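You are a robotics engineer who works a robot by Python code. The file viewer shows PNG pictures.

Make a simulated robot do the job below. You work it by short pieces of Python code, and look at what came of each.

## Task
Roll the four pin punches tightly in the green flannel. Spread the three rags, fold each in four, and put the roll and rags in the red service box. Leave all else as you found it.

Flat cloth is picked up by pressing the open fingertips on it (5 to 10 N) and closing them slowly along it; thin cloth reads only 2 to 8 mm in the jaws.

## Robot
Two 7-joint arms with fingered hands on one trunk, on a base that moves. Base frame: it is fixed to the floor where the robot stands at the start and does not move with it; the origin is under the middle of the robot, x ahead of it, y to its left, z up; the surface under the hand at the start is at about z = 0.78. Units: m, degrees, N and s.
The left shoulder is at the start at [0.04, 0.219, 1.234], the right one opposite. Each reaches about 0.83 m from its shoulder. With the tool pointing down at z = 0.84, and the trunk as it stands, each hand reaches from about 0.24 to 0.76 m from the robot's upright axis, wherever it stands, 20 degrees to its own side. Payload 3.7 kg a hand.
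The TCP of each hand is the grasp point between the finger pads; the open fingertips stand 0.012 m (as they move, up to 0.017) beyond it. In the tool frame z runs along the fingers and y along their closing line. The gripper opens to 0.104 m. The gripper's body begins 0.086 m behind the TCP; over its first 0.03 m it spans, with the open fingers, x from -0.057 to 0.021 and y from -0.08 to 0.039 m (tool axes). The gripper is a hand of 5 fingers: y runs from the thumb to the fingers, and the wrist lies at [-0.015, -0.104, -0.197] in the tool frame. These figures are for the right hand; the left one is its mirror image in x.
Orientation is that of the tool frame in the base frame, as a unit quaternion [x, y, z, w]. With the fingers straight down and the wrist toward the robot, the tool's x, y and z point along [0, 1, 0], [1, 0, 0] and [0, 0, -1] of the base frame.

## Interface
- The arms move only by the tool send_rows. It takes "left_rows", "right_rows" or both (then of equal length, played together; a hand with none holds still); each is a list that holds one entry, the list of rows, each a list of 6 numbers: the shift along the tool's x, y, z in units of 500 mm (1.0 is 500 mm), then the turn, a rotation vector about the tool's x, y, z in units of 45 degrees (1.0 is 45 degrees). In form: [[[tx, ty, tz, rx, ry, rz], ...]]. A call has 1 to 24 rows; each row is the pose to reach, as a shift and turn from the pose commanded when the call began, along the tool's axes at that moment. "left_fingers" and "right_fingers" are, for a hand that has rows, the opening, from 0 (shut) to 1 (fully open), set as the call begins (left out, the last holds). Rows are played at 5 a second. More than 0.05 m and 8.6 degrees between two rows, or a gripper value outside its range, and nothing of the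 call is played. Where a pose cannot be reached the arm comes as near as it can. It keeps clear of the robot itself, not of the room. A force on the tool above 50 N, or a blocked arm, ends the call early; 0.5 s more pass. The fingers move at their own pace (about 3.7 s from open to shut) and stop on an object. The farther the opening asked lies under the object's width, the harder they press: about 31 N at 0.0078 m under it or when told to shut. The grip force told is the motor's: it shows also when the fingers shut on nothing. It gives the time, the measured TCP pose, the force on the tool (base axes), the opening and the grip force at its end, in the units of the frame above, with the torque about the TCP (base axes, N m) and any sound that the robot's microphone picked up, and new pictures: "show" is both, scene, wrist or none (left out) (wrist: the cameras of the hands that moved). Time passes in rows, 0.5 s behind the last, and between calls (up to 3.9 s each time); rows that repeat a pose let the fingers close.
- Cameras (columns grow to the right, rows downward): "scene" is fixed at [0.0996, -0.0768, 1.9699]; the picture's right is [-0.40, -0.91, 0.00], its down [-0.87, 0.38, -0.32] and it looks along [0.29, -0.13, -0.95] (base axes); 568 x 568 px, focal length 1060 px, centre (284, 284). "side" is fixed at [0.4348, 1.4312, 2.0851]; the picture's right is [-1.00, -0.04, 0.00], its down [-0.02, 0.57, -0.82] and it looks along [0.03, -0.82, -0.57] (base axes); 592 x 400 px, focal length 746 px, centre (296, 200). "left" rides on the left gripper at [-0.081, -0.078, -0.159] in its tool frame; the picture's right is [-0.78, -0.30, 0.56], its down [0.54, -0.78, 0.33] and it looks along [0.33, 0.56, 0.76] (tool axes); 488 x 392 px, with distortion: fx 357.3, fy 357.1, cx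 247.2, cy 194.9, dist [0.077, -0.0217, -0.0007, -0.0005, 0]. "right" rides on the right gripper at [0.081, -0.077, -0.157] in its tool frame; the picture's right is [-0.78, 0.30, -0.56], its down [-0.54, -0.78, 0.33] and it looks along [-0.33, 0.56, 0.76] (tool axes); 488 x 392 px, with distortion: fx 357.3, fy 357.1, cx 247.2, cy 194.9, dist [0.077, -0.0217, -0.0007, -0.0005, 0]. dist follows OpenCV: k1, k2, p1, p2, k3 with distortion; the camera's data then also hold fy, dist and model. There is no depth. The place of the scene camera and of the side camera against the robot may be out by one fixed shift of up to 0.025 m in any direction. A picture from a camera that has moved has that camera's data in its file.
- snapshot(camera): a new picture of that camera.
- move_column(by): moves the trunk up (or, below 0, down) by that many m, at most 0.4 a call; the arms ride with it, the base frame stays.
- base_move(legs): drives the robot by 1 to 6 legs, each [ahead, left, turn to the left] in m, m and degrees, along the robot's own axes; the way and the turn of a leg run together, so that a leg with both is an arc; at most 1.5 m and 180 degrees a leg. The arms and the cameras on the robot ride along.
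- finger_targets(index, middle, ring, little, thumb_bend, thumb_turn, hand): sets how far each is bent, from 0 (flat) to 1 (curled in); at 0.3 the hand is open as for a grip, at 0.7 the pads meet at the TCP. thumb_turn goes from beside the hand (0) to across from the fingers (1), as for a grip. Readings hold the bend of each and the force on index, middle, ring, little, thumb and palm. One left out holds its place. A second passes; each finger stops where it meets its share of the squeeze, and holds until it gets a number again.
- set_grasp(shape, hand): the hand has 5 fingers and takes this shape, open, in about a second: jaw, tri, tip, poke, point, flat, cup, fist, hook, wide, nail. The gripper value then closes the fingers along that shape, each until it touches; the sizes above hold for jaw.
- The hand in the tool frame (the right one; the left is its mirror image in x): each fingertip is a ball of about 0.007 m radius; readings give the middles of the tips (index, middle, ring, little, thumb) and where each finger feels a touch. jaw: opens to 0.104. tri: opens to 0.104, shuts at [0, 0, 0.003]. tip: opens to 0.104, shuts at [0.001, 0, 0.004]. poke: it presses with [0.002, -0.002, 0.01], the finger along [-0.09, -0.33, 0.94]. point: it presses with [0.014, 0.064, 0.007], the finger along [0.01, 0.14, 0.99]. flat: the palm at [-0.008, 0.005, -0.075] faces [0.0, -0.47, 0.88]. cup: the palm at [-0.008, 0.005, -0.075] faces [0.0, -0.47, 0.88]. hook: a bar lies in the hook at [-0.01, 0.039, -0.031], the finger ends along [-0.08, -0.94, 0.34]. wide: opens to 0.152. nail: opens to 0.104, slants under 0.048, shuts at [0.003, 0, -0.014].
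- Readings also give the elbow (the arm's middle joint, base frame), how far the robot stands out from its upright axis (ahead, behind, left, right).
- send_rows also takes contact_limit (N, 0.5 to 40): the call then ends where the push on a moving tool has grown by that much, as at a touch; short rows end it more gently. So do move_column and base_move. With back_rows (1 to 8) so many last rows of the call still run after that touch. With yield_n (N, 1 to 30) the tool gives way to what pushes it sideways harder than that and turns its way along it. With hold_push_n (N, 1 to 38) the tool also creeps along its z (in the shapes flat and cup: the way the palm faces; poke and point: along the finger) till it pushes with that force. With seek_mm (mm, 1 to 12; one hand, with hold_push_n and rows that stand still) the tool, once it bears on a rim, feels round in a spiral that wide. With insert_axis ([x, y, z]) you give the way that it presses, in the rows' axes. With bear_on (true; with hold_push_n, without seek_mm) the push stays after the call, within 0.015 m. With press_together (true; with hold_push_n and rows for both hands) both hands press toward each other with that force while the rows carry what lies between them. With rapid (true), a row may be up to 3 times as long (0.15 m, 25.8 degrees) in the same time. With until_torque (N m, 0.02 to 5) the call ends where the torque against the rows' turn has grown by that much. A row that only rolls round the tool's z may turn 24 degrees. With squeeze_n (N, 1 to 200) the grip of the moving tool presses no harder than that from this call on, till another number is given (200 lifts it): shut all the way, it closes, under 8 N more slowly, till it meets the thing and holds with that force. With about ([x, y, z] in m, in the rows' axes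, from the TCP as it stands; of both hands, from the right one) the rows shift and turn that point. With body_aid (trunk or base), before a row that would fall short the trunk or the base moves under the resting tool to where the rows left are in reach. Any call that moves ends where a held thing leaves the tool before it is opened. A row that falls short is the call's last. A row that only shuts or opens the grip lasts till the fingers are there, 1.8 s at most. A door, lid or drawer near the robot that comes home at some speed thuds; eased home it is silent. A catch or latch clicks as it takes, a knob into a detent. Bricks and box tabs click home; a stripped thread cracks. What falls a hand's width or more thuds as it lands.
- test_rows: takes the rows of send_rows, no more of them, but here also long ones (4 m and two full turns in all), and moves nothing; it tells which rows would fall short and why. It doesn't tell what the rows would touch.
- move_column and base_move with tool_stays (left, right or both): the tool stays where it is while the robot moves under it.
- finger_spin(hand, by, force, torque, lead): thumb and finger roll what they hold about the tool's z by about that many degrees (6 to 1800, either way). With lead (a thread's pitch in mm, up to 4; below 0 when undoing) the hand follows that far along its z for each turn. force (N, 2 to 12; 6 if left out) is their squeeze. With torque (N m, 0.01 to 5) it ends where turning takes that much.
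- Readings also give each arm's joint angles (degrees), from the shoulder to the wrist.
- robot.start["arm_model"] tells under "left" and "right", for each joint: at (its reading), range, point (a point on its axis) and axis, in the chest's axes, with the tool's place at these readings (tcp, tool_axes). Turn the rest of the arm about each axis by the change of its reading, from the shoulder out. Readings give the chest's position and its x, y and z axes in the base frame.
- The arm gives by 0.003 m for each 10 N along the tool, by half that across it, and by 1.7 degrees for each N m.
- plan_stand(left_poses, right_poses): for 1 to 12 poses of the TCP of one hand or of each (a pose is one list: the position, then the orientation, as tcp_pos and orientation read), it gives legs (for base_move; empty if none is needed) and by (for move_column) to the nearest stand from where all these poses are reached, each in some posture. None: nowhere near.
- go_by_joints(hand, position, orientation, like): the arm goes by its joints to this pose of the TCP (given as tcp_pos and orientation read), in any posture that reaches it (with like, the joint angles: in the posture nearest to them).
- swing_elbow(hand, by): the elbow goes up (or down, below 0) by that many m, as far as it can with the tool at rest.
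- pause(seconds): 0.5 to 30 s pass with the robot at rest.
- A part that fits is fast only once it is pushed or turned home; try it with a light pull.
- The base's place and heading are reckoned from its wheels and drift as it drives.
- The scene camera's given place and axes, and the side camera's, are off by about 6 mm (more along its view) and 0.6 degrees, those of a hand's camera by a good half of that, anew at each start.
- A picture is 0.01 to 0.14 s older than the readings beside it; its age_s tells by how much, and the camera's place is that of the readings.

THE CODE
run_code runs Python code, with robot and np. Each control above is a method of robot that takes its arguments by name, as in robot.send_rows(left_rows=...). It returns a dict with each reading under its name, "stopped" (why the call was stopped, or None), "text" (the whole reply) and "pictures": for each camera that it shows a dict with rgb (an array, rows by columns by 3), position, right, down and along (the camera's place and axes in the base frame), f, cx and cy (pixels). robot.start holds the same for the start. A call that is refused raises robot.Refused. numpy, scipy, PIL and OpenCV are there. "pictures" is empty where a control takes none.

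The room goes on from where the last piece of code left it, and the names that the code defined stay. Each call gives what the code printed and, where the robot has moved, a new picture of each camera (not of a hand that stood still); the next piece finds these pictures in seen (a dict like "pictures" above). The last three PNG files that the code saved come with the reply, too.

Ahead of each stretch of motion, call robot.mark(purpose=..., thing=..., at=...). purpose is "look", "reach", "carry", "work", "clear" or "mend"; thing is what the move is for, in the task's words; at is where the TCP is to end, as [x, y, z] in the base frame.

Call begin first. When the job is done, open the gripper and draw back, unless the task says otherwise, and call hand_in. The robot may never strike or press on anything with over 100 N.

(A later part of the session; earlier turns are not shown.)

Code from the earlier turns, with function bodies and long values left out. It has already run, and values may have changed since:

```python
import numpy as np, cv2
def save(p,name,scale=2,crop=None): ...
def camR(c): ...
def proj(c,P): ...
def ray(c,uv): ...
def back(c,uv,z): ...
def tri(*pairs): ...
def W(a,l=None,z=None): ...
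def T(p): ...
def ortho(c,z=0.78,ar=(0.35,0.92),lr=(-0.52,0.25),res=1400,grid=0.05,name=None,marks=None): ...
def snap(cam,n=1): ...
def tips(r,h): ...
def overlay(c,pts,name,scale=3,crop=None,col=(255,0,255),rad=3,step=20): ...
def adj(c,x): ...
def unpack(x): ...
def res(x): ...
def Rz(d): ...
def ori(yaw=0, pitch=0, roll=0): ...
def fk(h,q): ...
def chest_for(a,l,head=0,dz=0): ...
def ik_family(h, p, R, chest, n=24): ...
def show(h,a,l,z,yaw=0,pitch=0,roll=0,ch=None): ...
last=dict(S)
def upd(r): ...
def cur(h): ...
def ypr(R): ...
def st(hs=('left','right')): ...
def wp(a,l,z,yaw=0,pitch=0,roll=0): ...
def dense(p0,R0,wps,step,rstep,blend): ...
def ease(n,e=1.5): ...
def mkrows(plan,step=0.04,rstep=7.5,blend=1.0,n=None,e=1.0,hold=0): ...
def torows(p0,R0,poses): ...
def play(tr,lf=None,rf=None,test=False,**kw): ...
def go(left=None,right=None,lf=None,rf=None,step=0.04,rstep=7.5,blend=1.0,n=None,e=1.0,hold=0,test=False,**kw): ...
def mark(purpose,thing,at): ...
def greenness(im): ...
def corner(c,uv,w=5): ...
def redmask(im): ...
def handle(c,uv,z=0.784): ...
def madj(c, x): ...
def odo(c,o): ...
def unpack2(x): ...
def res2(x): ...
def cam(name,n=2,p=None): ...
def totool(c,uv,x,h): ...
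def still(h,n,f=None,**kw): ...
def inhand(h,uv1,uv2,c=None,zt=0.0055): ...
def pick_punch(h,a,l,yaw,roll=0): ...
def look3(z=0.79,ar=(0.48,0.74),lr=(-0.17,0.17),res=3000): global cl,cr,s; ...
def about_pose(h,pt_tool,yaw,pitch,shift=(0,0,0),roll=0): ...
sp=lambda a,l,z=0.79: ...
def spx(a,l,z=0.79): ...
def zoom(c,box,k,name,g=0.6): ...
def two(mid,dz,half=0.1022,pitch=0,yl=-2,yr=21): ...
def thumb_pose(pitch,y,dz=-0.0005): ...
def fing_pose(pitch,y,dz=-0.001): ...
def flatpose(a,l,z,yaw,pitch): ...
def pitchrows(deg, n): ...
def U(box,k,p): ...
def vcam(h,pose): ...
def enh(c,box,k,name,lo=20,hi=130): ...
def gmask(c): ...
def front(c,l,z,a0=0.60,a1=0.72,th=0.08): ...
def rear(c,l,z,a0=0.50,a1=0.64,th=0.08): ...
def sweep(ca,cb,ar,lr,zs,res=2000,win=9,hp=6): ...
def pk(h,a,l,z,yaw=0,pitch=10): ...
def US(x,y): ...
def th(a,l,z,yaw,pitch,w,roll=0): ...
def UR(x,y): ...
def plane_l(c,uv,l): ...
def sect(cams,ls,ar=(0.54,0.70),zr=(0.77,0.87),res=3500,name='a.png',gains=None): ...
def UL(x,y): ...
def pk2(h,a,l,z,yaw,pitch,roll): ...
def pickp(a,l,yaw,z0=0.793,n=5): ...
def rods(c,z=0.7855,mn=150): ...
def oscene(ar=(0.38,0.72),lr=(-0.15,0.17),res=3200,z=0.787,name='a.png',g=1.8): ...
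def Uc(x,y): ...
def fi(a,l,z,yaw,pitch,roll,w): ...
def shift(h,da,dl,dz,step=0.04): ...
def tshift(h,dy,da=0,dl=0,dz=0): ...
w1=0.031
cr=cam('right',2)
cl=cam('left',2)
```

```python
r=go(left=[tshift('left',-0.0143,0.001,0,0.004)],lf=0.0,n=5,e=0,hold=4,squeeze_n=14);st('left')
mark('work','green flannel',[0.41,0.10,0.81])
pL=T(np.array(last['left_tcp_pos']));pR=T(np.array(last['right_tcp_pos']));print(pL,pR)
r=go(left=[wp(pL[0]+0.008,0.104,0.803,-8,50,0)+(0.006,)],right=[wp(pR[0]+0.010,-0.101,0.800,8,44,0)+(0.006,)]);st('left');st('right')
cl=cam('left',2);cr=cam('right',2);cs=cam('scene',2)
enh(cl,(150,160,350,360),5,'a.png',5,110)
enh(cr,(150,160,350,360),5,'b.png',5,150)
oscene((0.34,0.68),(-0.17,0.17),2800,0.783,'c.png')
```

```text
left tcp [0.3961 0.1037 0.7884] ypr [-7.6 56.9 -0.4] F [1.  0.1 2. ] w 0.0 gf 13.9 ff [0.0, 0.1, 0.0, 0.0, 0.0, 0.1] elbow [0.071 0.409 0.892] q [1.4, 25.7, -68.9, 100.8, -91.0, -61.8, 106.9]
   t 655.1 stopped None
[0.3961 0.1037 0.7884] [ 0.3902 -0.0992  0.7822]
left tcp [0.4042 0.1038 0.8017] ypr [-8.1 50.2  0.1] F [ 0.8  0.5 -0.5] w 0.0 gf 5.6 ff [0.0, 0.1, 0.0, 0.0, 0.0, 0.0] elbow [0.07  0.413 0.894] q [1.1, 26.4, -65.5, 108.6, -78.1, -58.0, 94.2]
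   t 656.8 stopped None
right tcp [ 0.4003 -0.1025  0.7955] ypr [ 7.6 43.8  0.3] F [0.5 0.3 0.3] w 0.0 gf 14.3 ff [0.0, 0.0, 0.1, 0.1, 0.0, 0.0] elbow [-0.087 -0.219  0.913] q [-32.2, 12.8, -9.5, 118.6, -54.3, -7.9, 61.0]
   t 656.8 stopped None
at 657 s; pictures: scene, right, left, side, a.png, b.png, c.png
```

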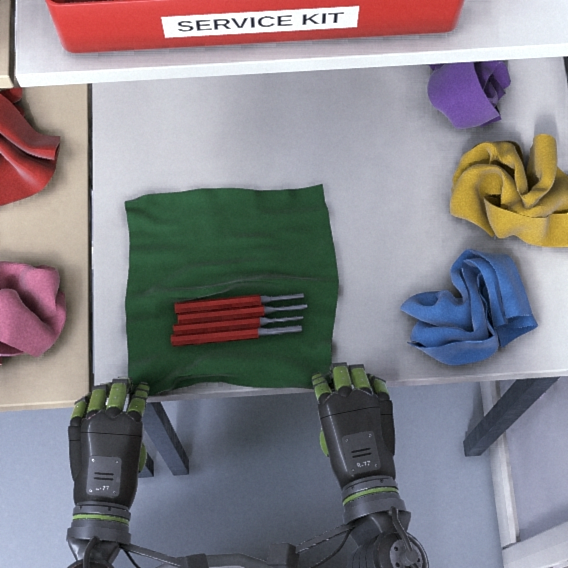

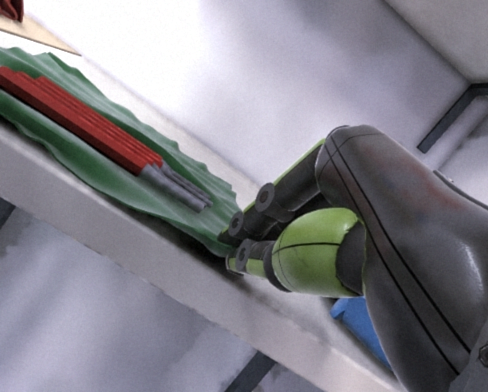

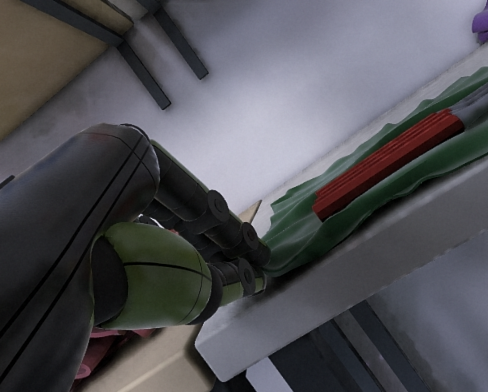

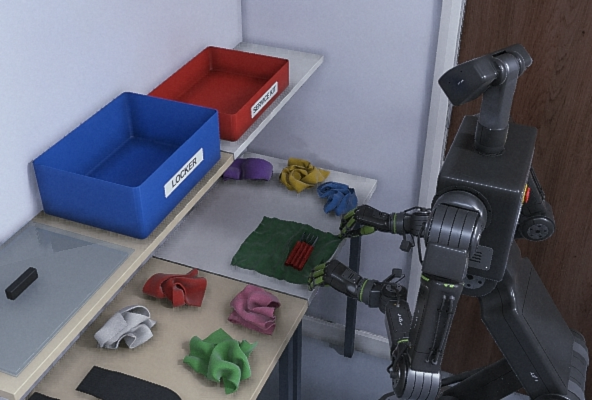

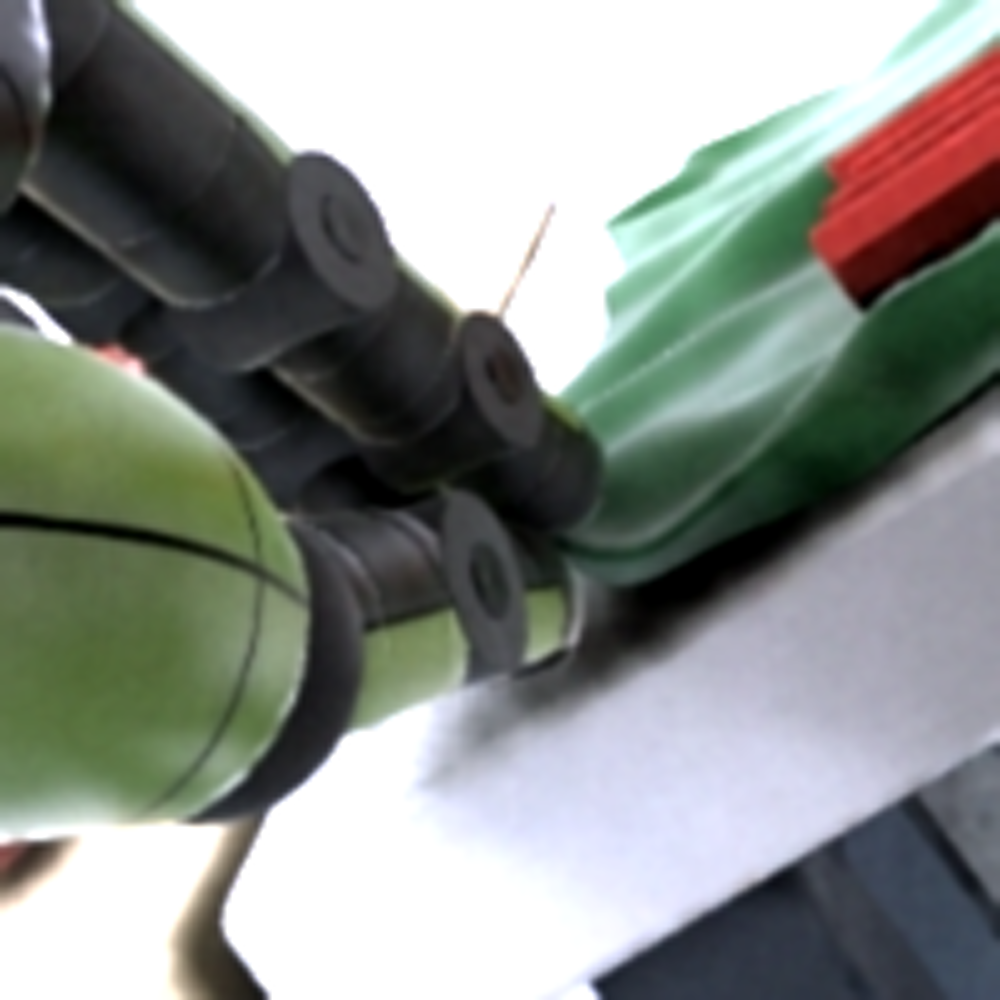

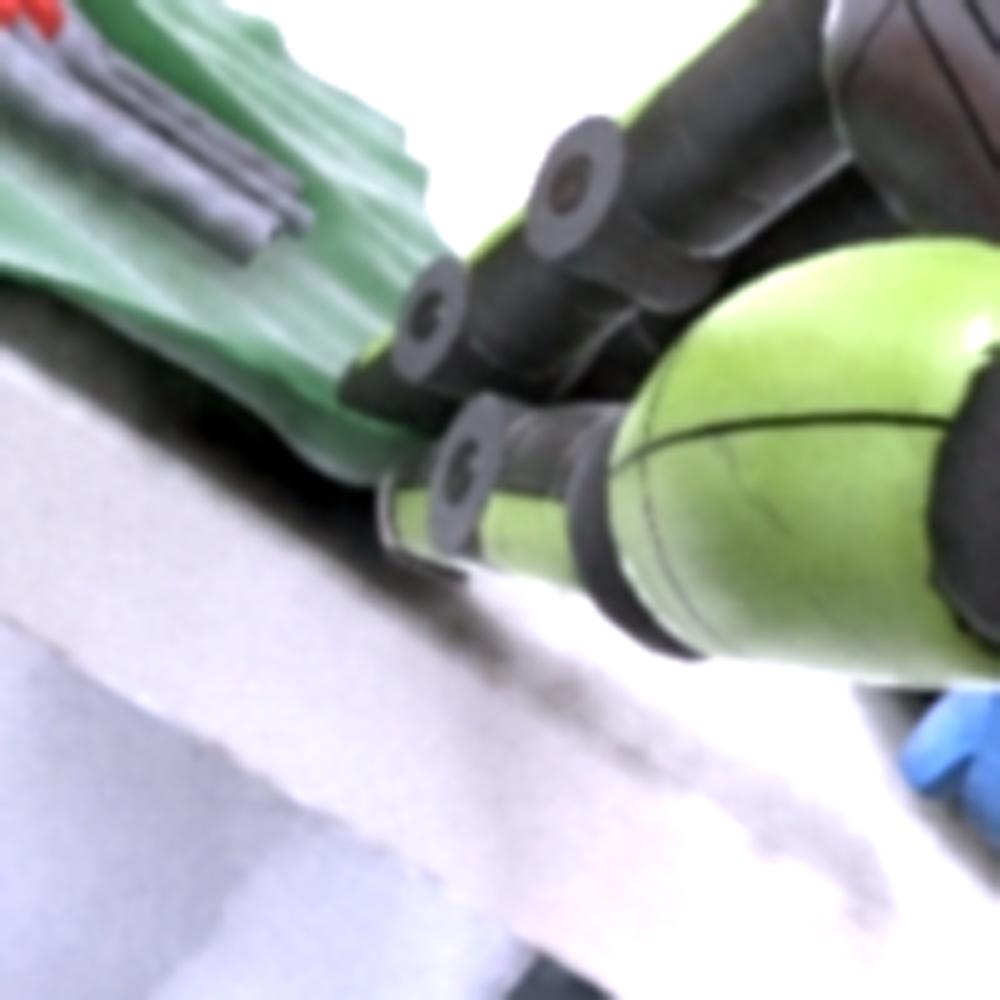

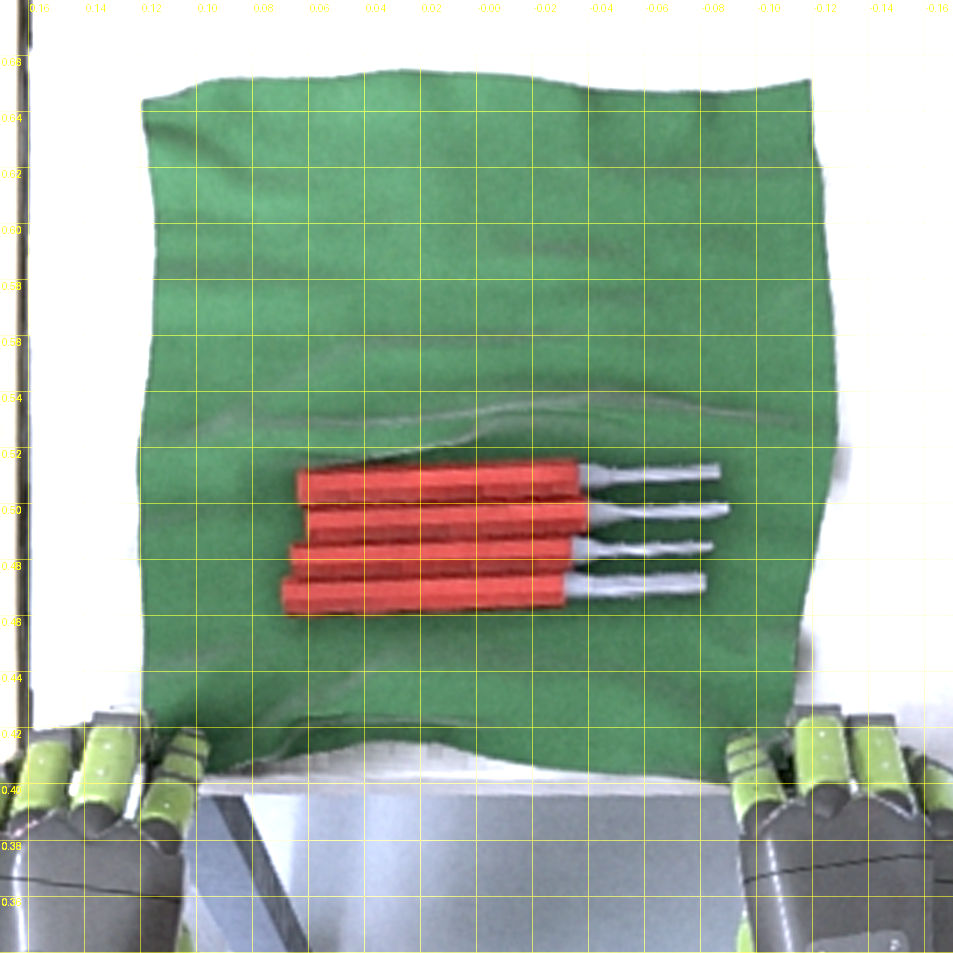

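```python
st('left');st('right')
print(T(cur('left')[0]),T(cur('right')[0]))
Lp=[wp(0.412,0.106,0.816,-9,40,0),wp(0.432,0.107,0.831,-10,25,-2),wp(0.458,0.107,0.836,-12,8,-4)]
Rp=[wp(0.410,-0.104,0.812,9,38,0),wp(0.433,-0.106,0.828,10,24,2),wp(0.461,-0.107,0.833,12,8,4)]
r=go(left=Lp,right=Rp,step=0.012,test=True)
```

```text
left tcp [0.4042 0.1038 0.8017] ypr [-8.1 50.2  0.1] F [ 0.8  0.5 -0.5] w 0.0 gf 5.6 ff [0.0, 0.1, 0.0, 0.0, 0.0, 0.0] elbow [0.07  0.413 0.894] q [1.1, 26.4, -65.5, 108.6, -78.1, -58.0, 94.2]
   t 656.8 stopped None
right tcp [ 0.4003 -0.1025  0.7955] ypr [ 7.6 43.8  0.3] F [0.5 0.3 0.3] w 0.0 gf 14.3 ff [0.0, 0.0, 0.1, 0.1, 0.0, 0.0] elbow [-0.087 -0.219  0.913] q [-32.2, 12.8, -9.5, 118.6, -54.3, -7.9, 61.0]
   t 656.8 stopped None
[0.4042 0.1038 0.8017] [ 0.4003 -0.1025  0.7955]
['every row is in reach', 'left fingertips at the last pose, as now bent (base frame): [[0.467, -0.067, 0.832], [0.477, -0.052, 0.831], [0.482, -0.035, 0.834], [0.49, -0.022, 0.845], [0.463, -0.055, 0.832]]', 'right fingertips at the last pose, as now bent (base frame): [[0.403, -0.253, 0.829], [0.396, -0.272, 0.829], [0.395, -0.288, 0.832], [0.39, -0.304, 0.842], [0.395, -0.262, 0.829]]']
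at 657 s; pictures: scene, side
```

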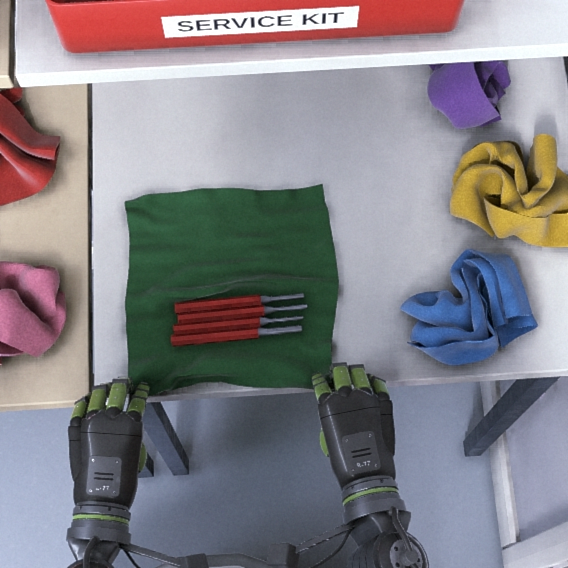

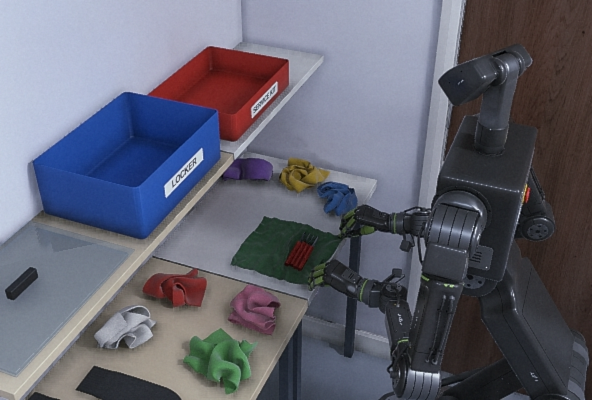

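```python
mark('work','green flannel',[0.46,0.107,0.835])
r=go(left=Lp,right=Rp,step=0.012);st('left');st('right')
cl=cam('left',2);cr=cam('right',2);cs=cam('scene',2)
enh(cl,(150,60,488,392),3,'a.png',8,130)
enh(cr,(0,60,338,392),3,'b.png',8,160)
oscene((0.36,0.68),(-0.17,0.17),2800,0.79,'c.png')
```

```text
left tcp [0.4584 0.1076 0.8367] ypr [-12.1   7.7  -3.8] F [ 0.3 -0.1  0.4] w 0.0 gf 6.1 ff [0.0, 0.0, 0.1, 0.0, 0.0, 0.0] elbow [0.197 0.405 0.926] q [26.0, 24.1, -52.3, 117.9, 6.5, -78.6, 48.6]
   t 659.7 stopped None
right tcp [ 0.4616 -0.1068  0.8328] ypr [11.8  7.6  3.7] F [0.1 0.5 0.2] w 0.0 gf 20.1 ff [0.0, 0.0, 0.0, 0.0, 0.0, 0.1] elbow [ 0.135 -0.365  0.964] q [14.2, 44.6, -34.5, 122.8, 21.5, -64.6, 39.9]
   t 659.7 stopped None
at 660 s; pictures: scene, right, left, side, a.png, b.png, c.png
```

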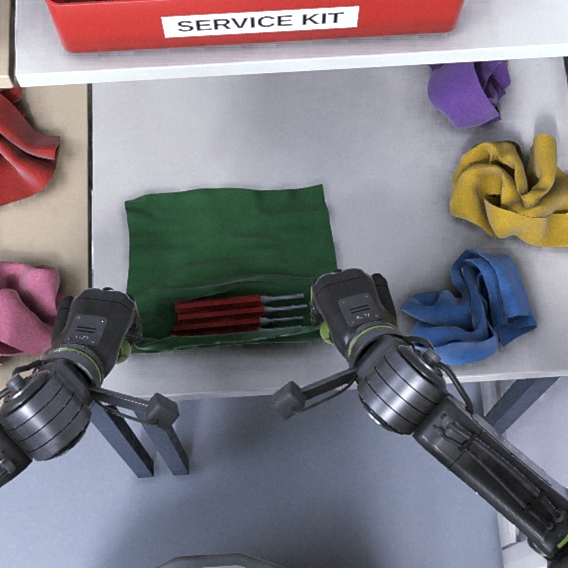

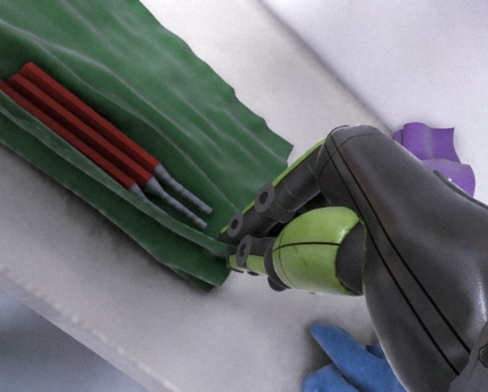

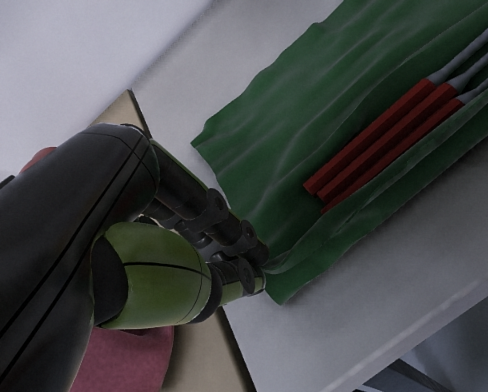

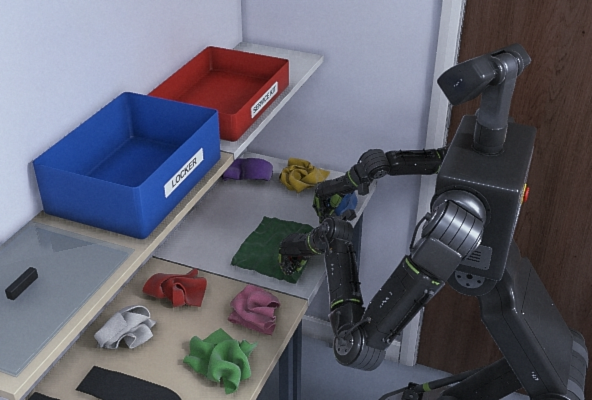

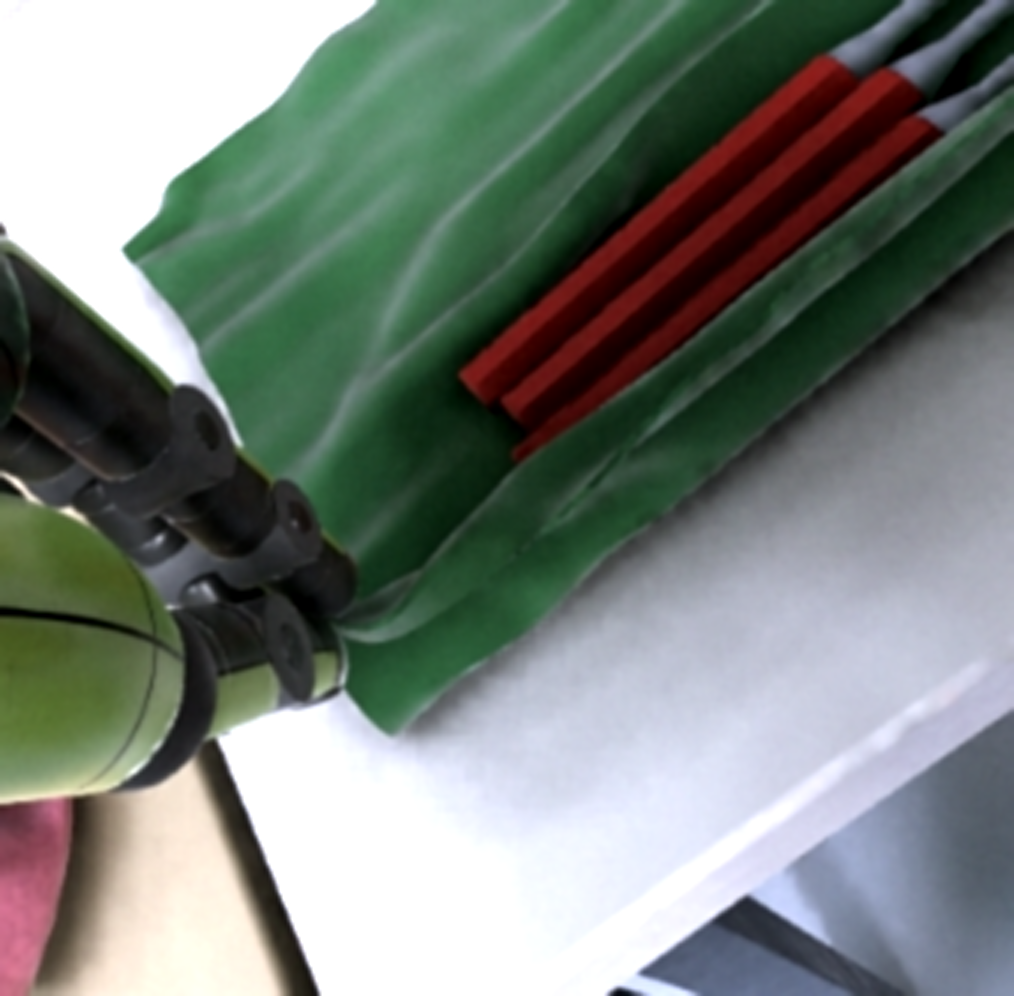

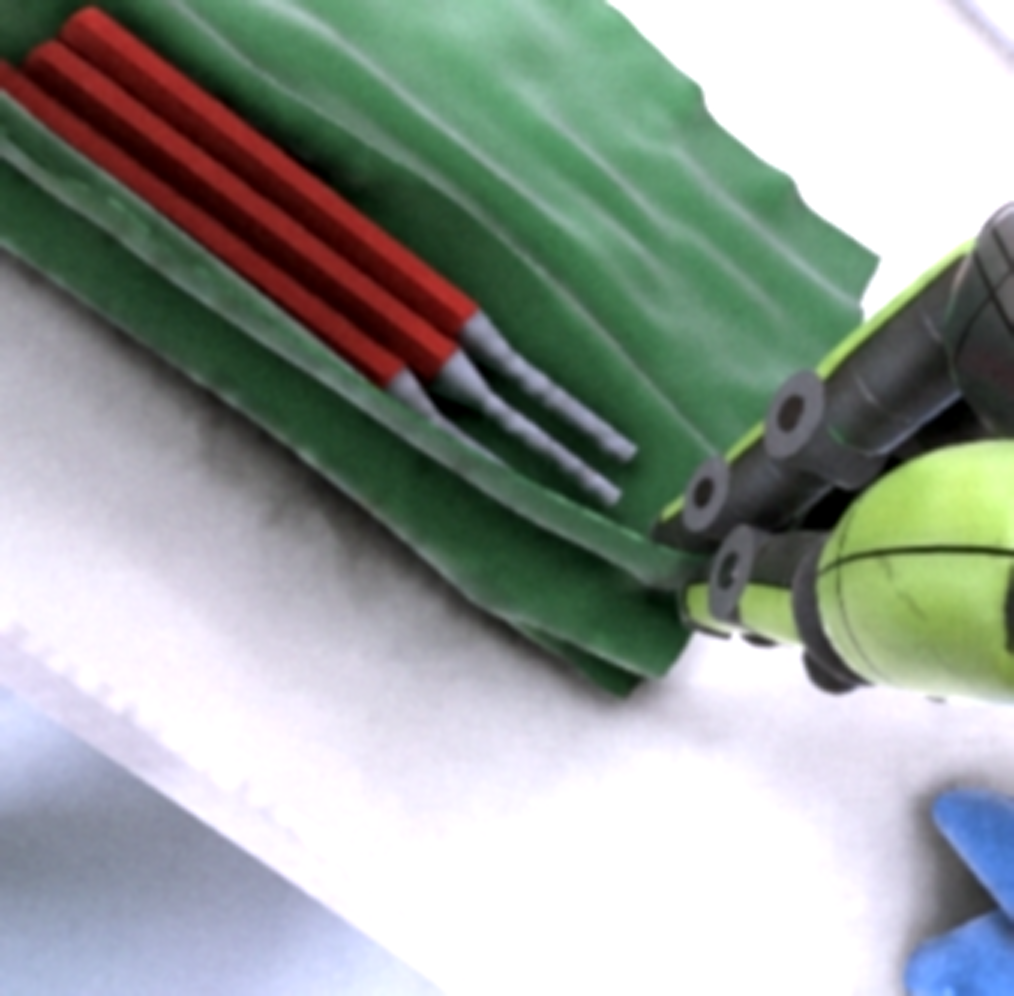

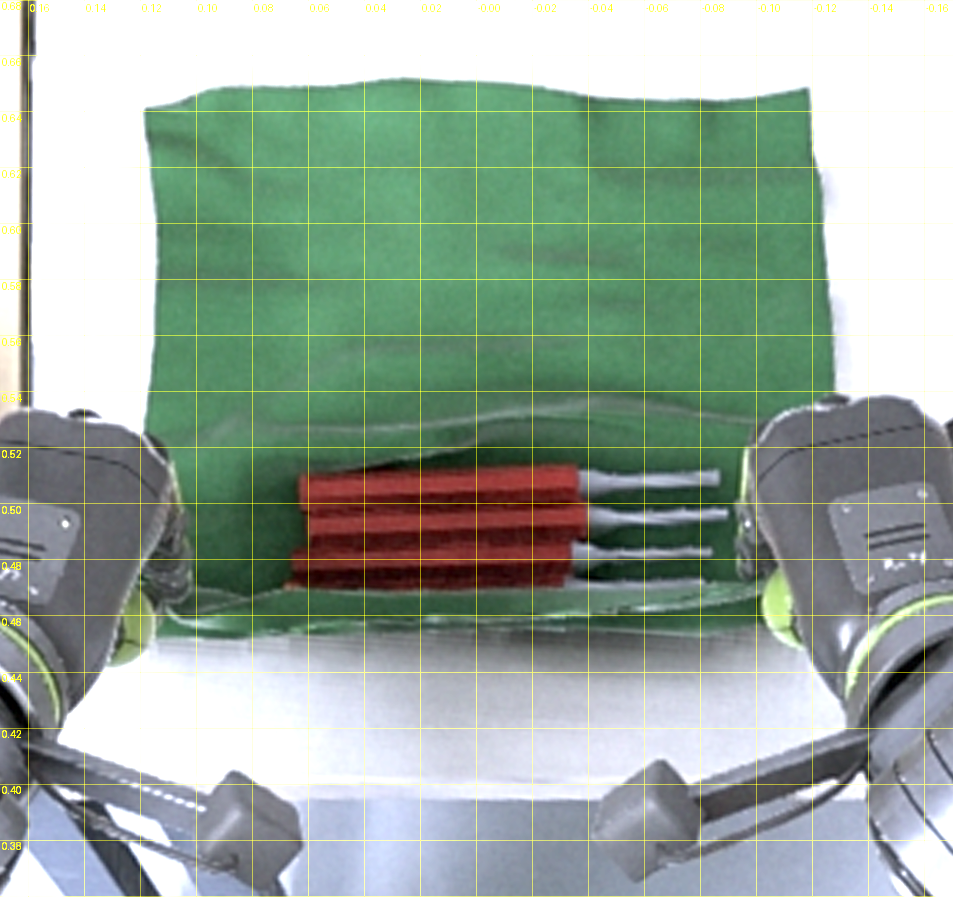

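```python
upd(robot.swing_elbow(hand='right',by=-0.04));st('right')
mark('work','green flannel',[0.508,0.108,0.806])
Lp=[wp(0.482,0.108,0.832,-14,-4,-6),wp(0.500,0.109,0.820,-17,-15,-8),wp(0.510,0.109,0.807,-18,-22,-9)]
Rp=[wp(0.485,-0.108,0.829,14,-4,6),wp(0.503,-0.109,0.817,17,-15,8),wp(0.513,-0.109,0.804,18,-22,9)]
r=go(left=Lp,right=Rp,step=0.012);st('left');st('right')
cl=cam('left',2);cr=cam('right',2);cs=cam('scene',2)
enh(cl,(150,60,488,392),3,'a.png',8,130)
enh(cr,(0,60,338,392),3,'b.png',8,160)
oscene((0.36,0.68),(-0.17,0.17),2800,0.795,'c.png')
```

```text
right tcp [ 0.462  -0.1073  0.8319] ypr [11.9  7.6  3.7] F [0.2 0.4 0. ] w 0.0 gf 19.5 ff [0.0, 0.0, 0.1, 0.1, 0.0, 0.1] elbow [ 0.114 -0.329  0.929] q [7.6, 35.7, -23.6, 122.5, 21.1, -68.3, 28.5]
   t 660.6 stopped None
left tcp [0.5092 0.1086 0.8065] ypr [-18.2 -21.9  -9.2] F [-0.4 -1.   0.7] w 0.0 gf 6.1 ff [0.0, 0.0, 0.0, 0.0, 0.1, 0.0] elbow [0.28  0.35  0.968] q [43.2, 13.5, -46.9, 82.4, 39.5, -87.2, 29.9]
   t 662.6 stopped None
right tcp [ 0.512  -0.1076  0.8045] ypr [ 18.1 -21.9   9.4] F [0.2 1.  0.2] w 0.0 gf 19.8 ff [0.0, 0.0, 0.1, 0.1, 0.0, 0.0] elbow [ 0.241 -0.282  0.96 ] q [35.1, 26.5, -31.1, 87.3, 44.1, -88.9, 14.8]
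   t 662.6 stopped None
at 663 s; pictures: scene, right, left, side, a.png, b.png, c.png
```

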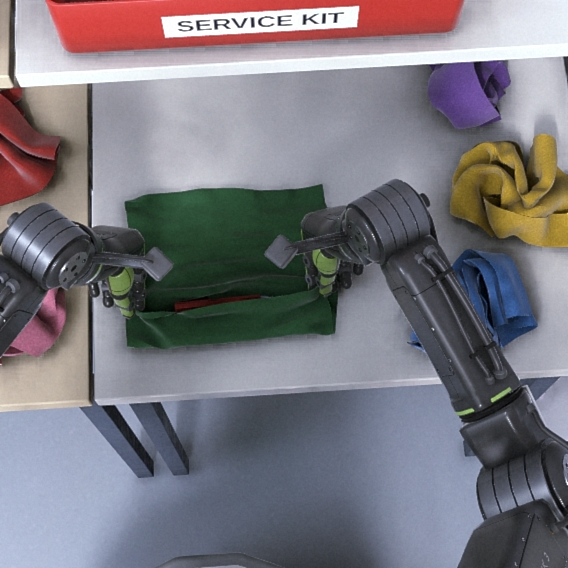

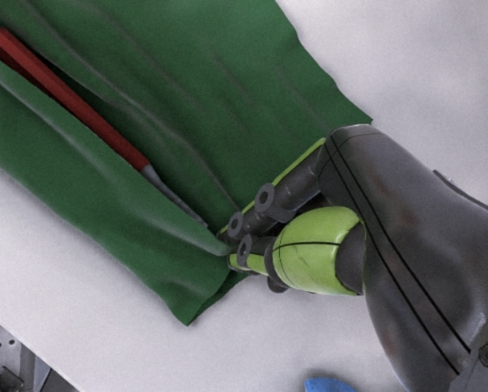

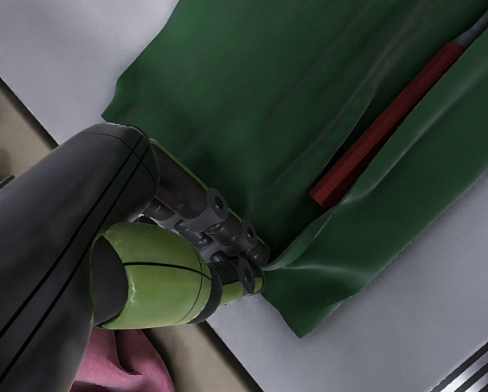

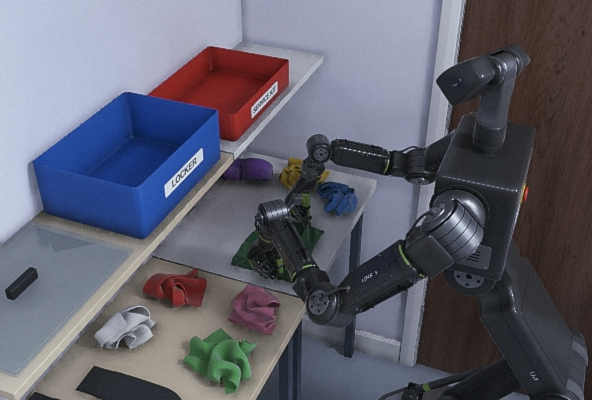

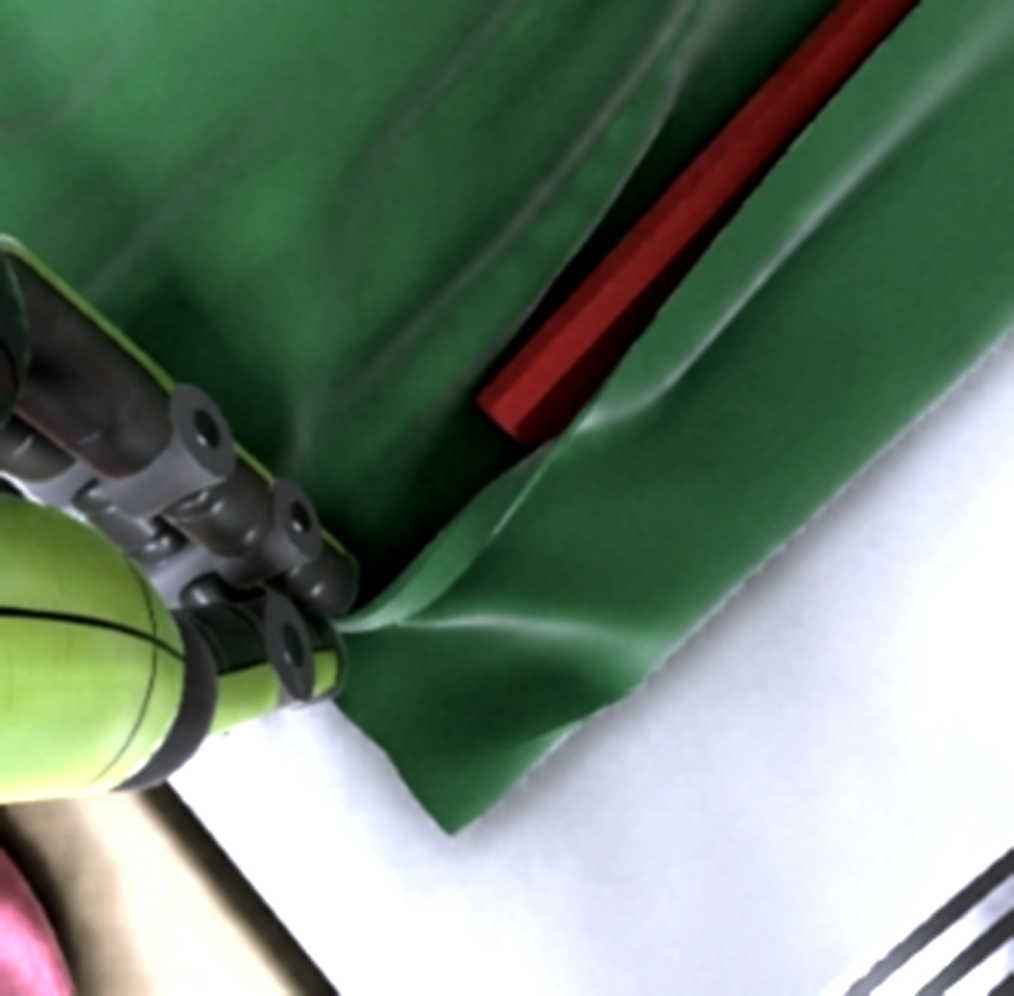

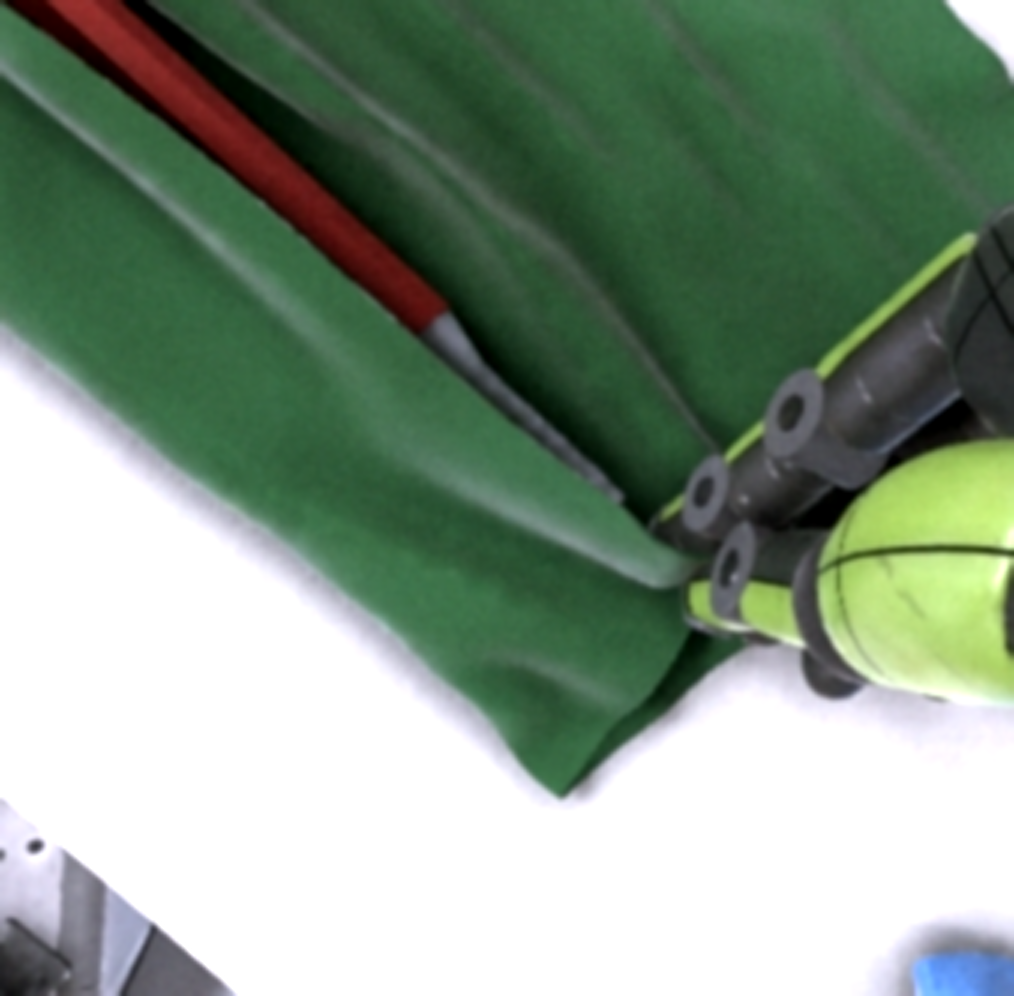

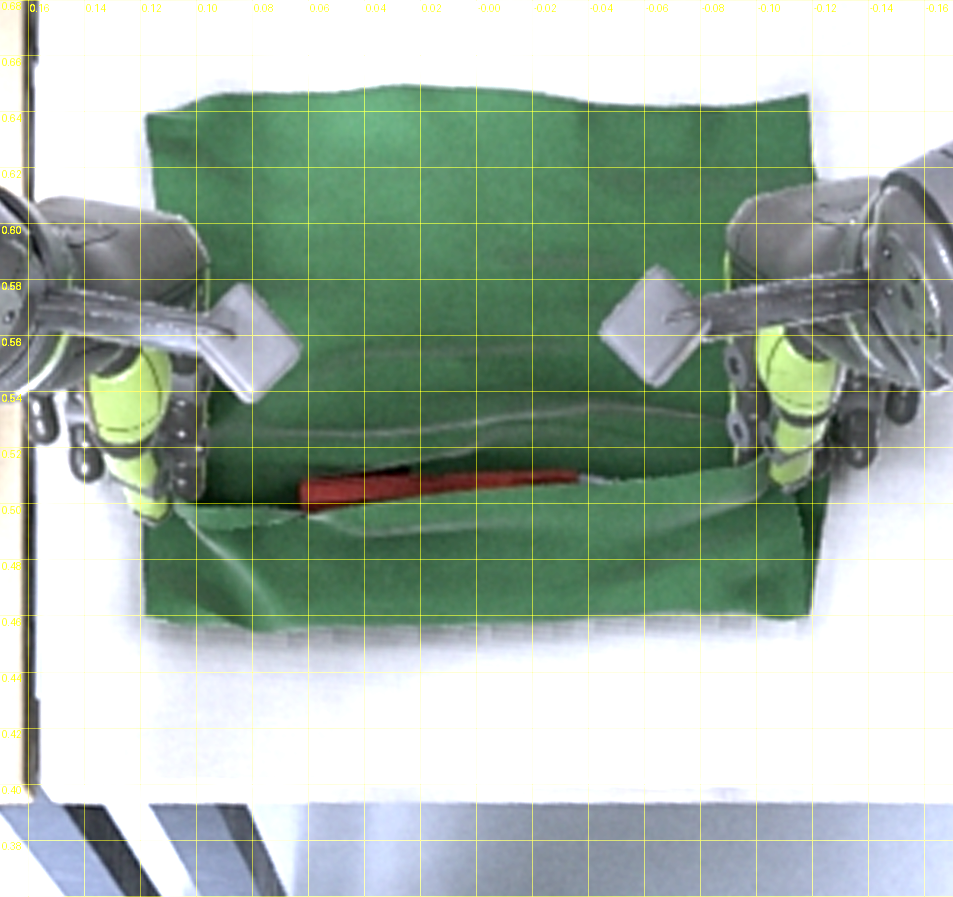

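```python
r=go(left=[wp(0.523,0.111,0.7995,-18,-26,-9)+(0.005,)],right=[wp(0.523,-0.111,0.7965,18,-26,9)+(0.005,)],contact_limit=4);st('left');st('right')
cl=cam('left',2);cr=cam('right',2);cs=cam('scene',2)
enh(cl,(150,60,488,392),3,'a.png',8,130)
enh(cr,(0,60,338,392),3,'b.png',8,160)
oscene((0.40,0.68),(-0.17,0.17),2800,0.795,'c.png')
```

```text
left tcp [0.5235 0.1107 0.7997] ypr [-18.1 -26.   -9.2] F [-0.8 -2.4  0.9] w 0.0 gf 7.2 ff [0.1, 0.1, 0.1, 0.0, 0.0, 0.1] elbow [0.295 0.334 0.98 ] q [46.5, 10.6, -46.8, 73.1, 41.4, -87.6, 26.5]
   t 664.1 stopped None
right tcp [ 0.5236 -0.1107  0.7968] ypr [ 18.1 -26.3   9. ] F [-0.2  2.2  0.2] w 0.0 gf 20.4 ff [0.1, 0.0, 0.0, 0.0, 0.0, 0.1] elbow [ 0.26  -0.268  0.969] q [39.2, 24.0, -32.9, 79.0, 44.2, -90.7, 12.6]
   t 664.1 stopped None
at 664 s; pictures: scene, right, left, side, a.png, b.png, c.png
```

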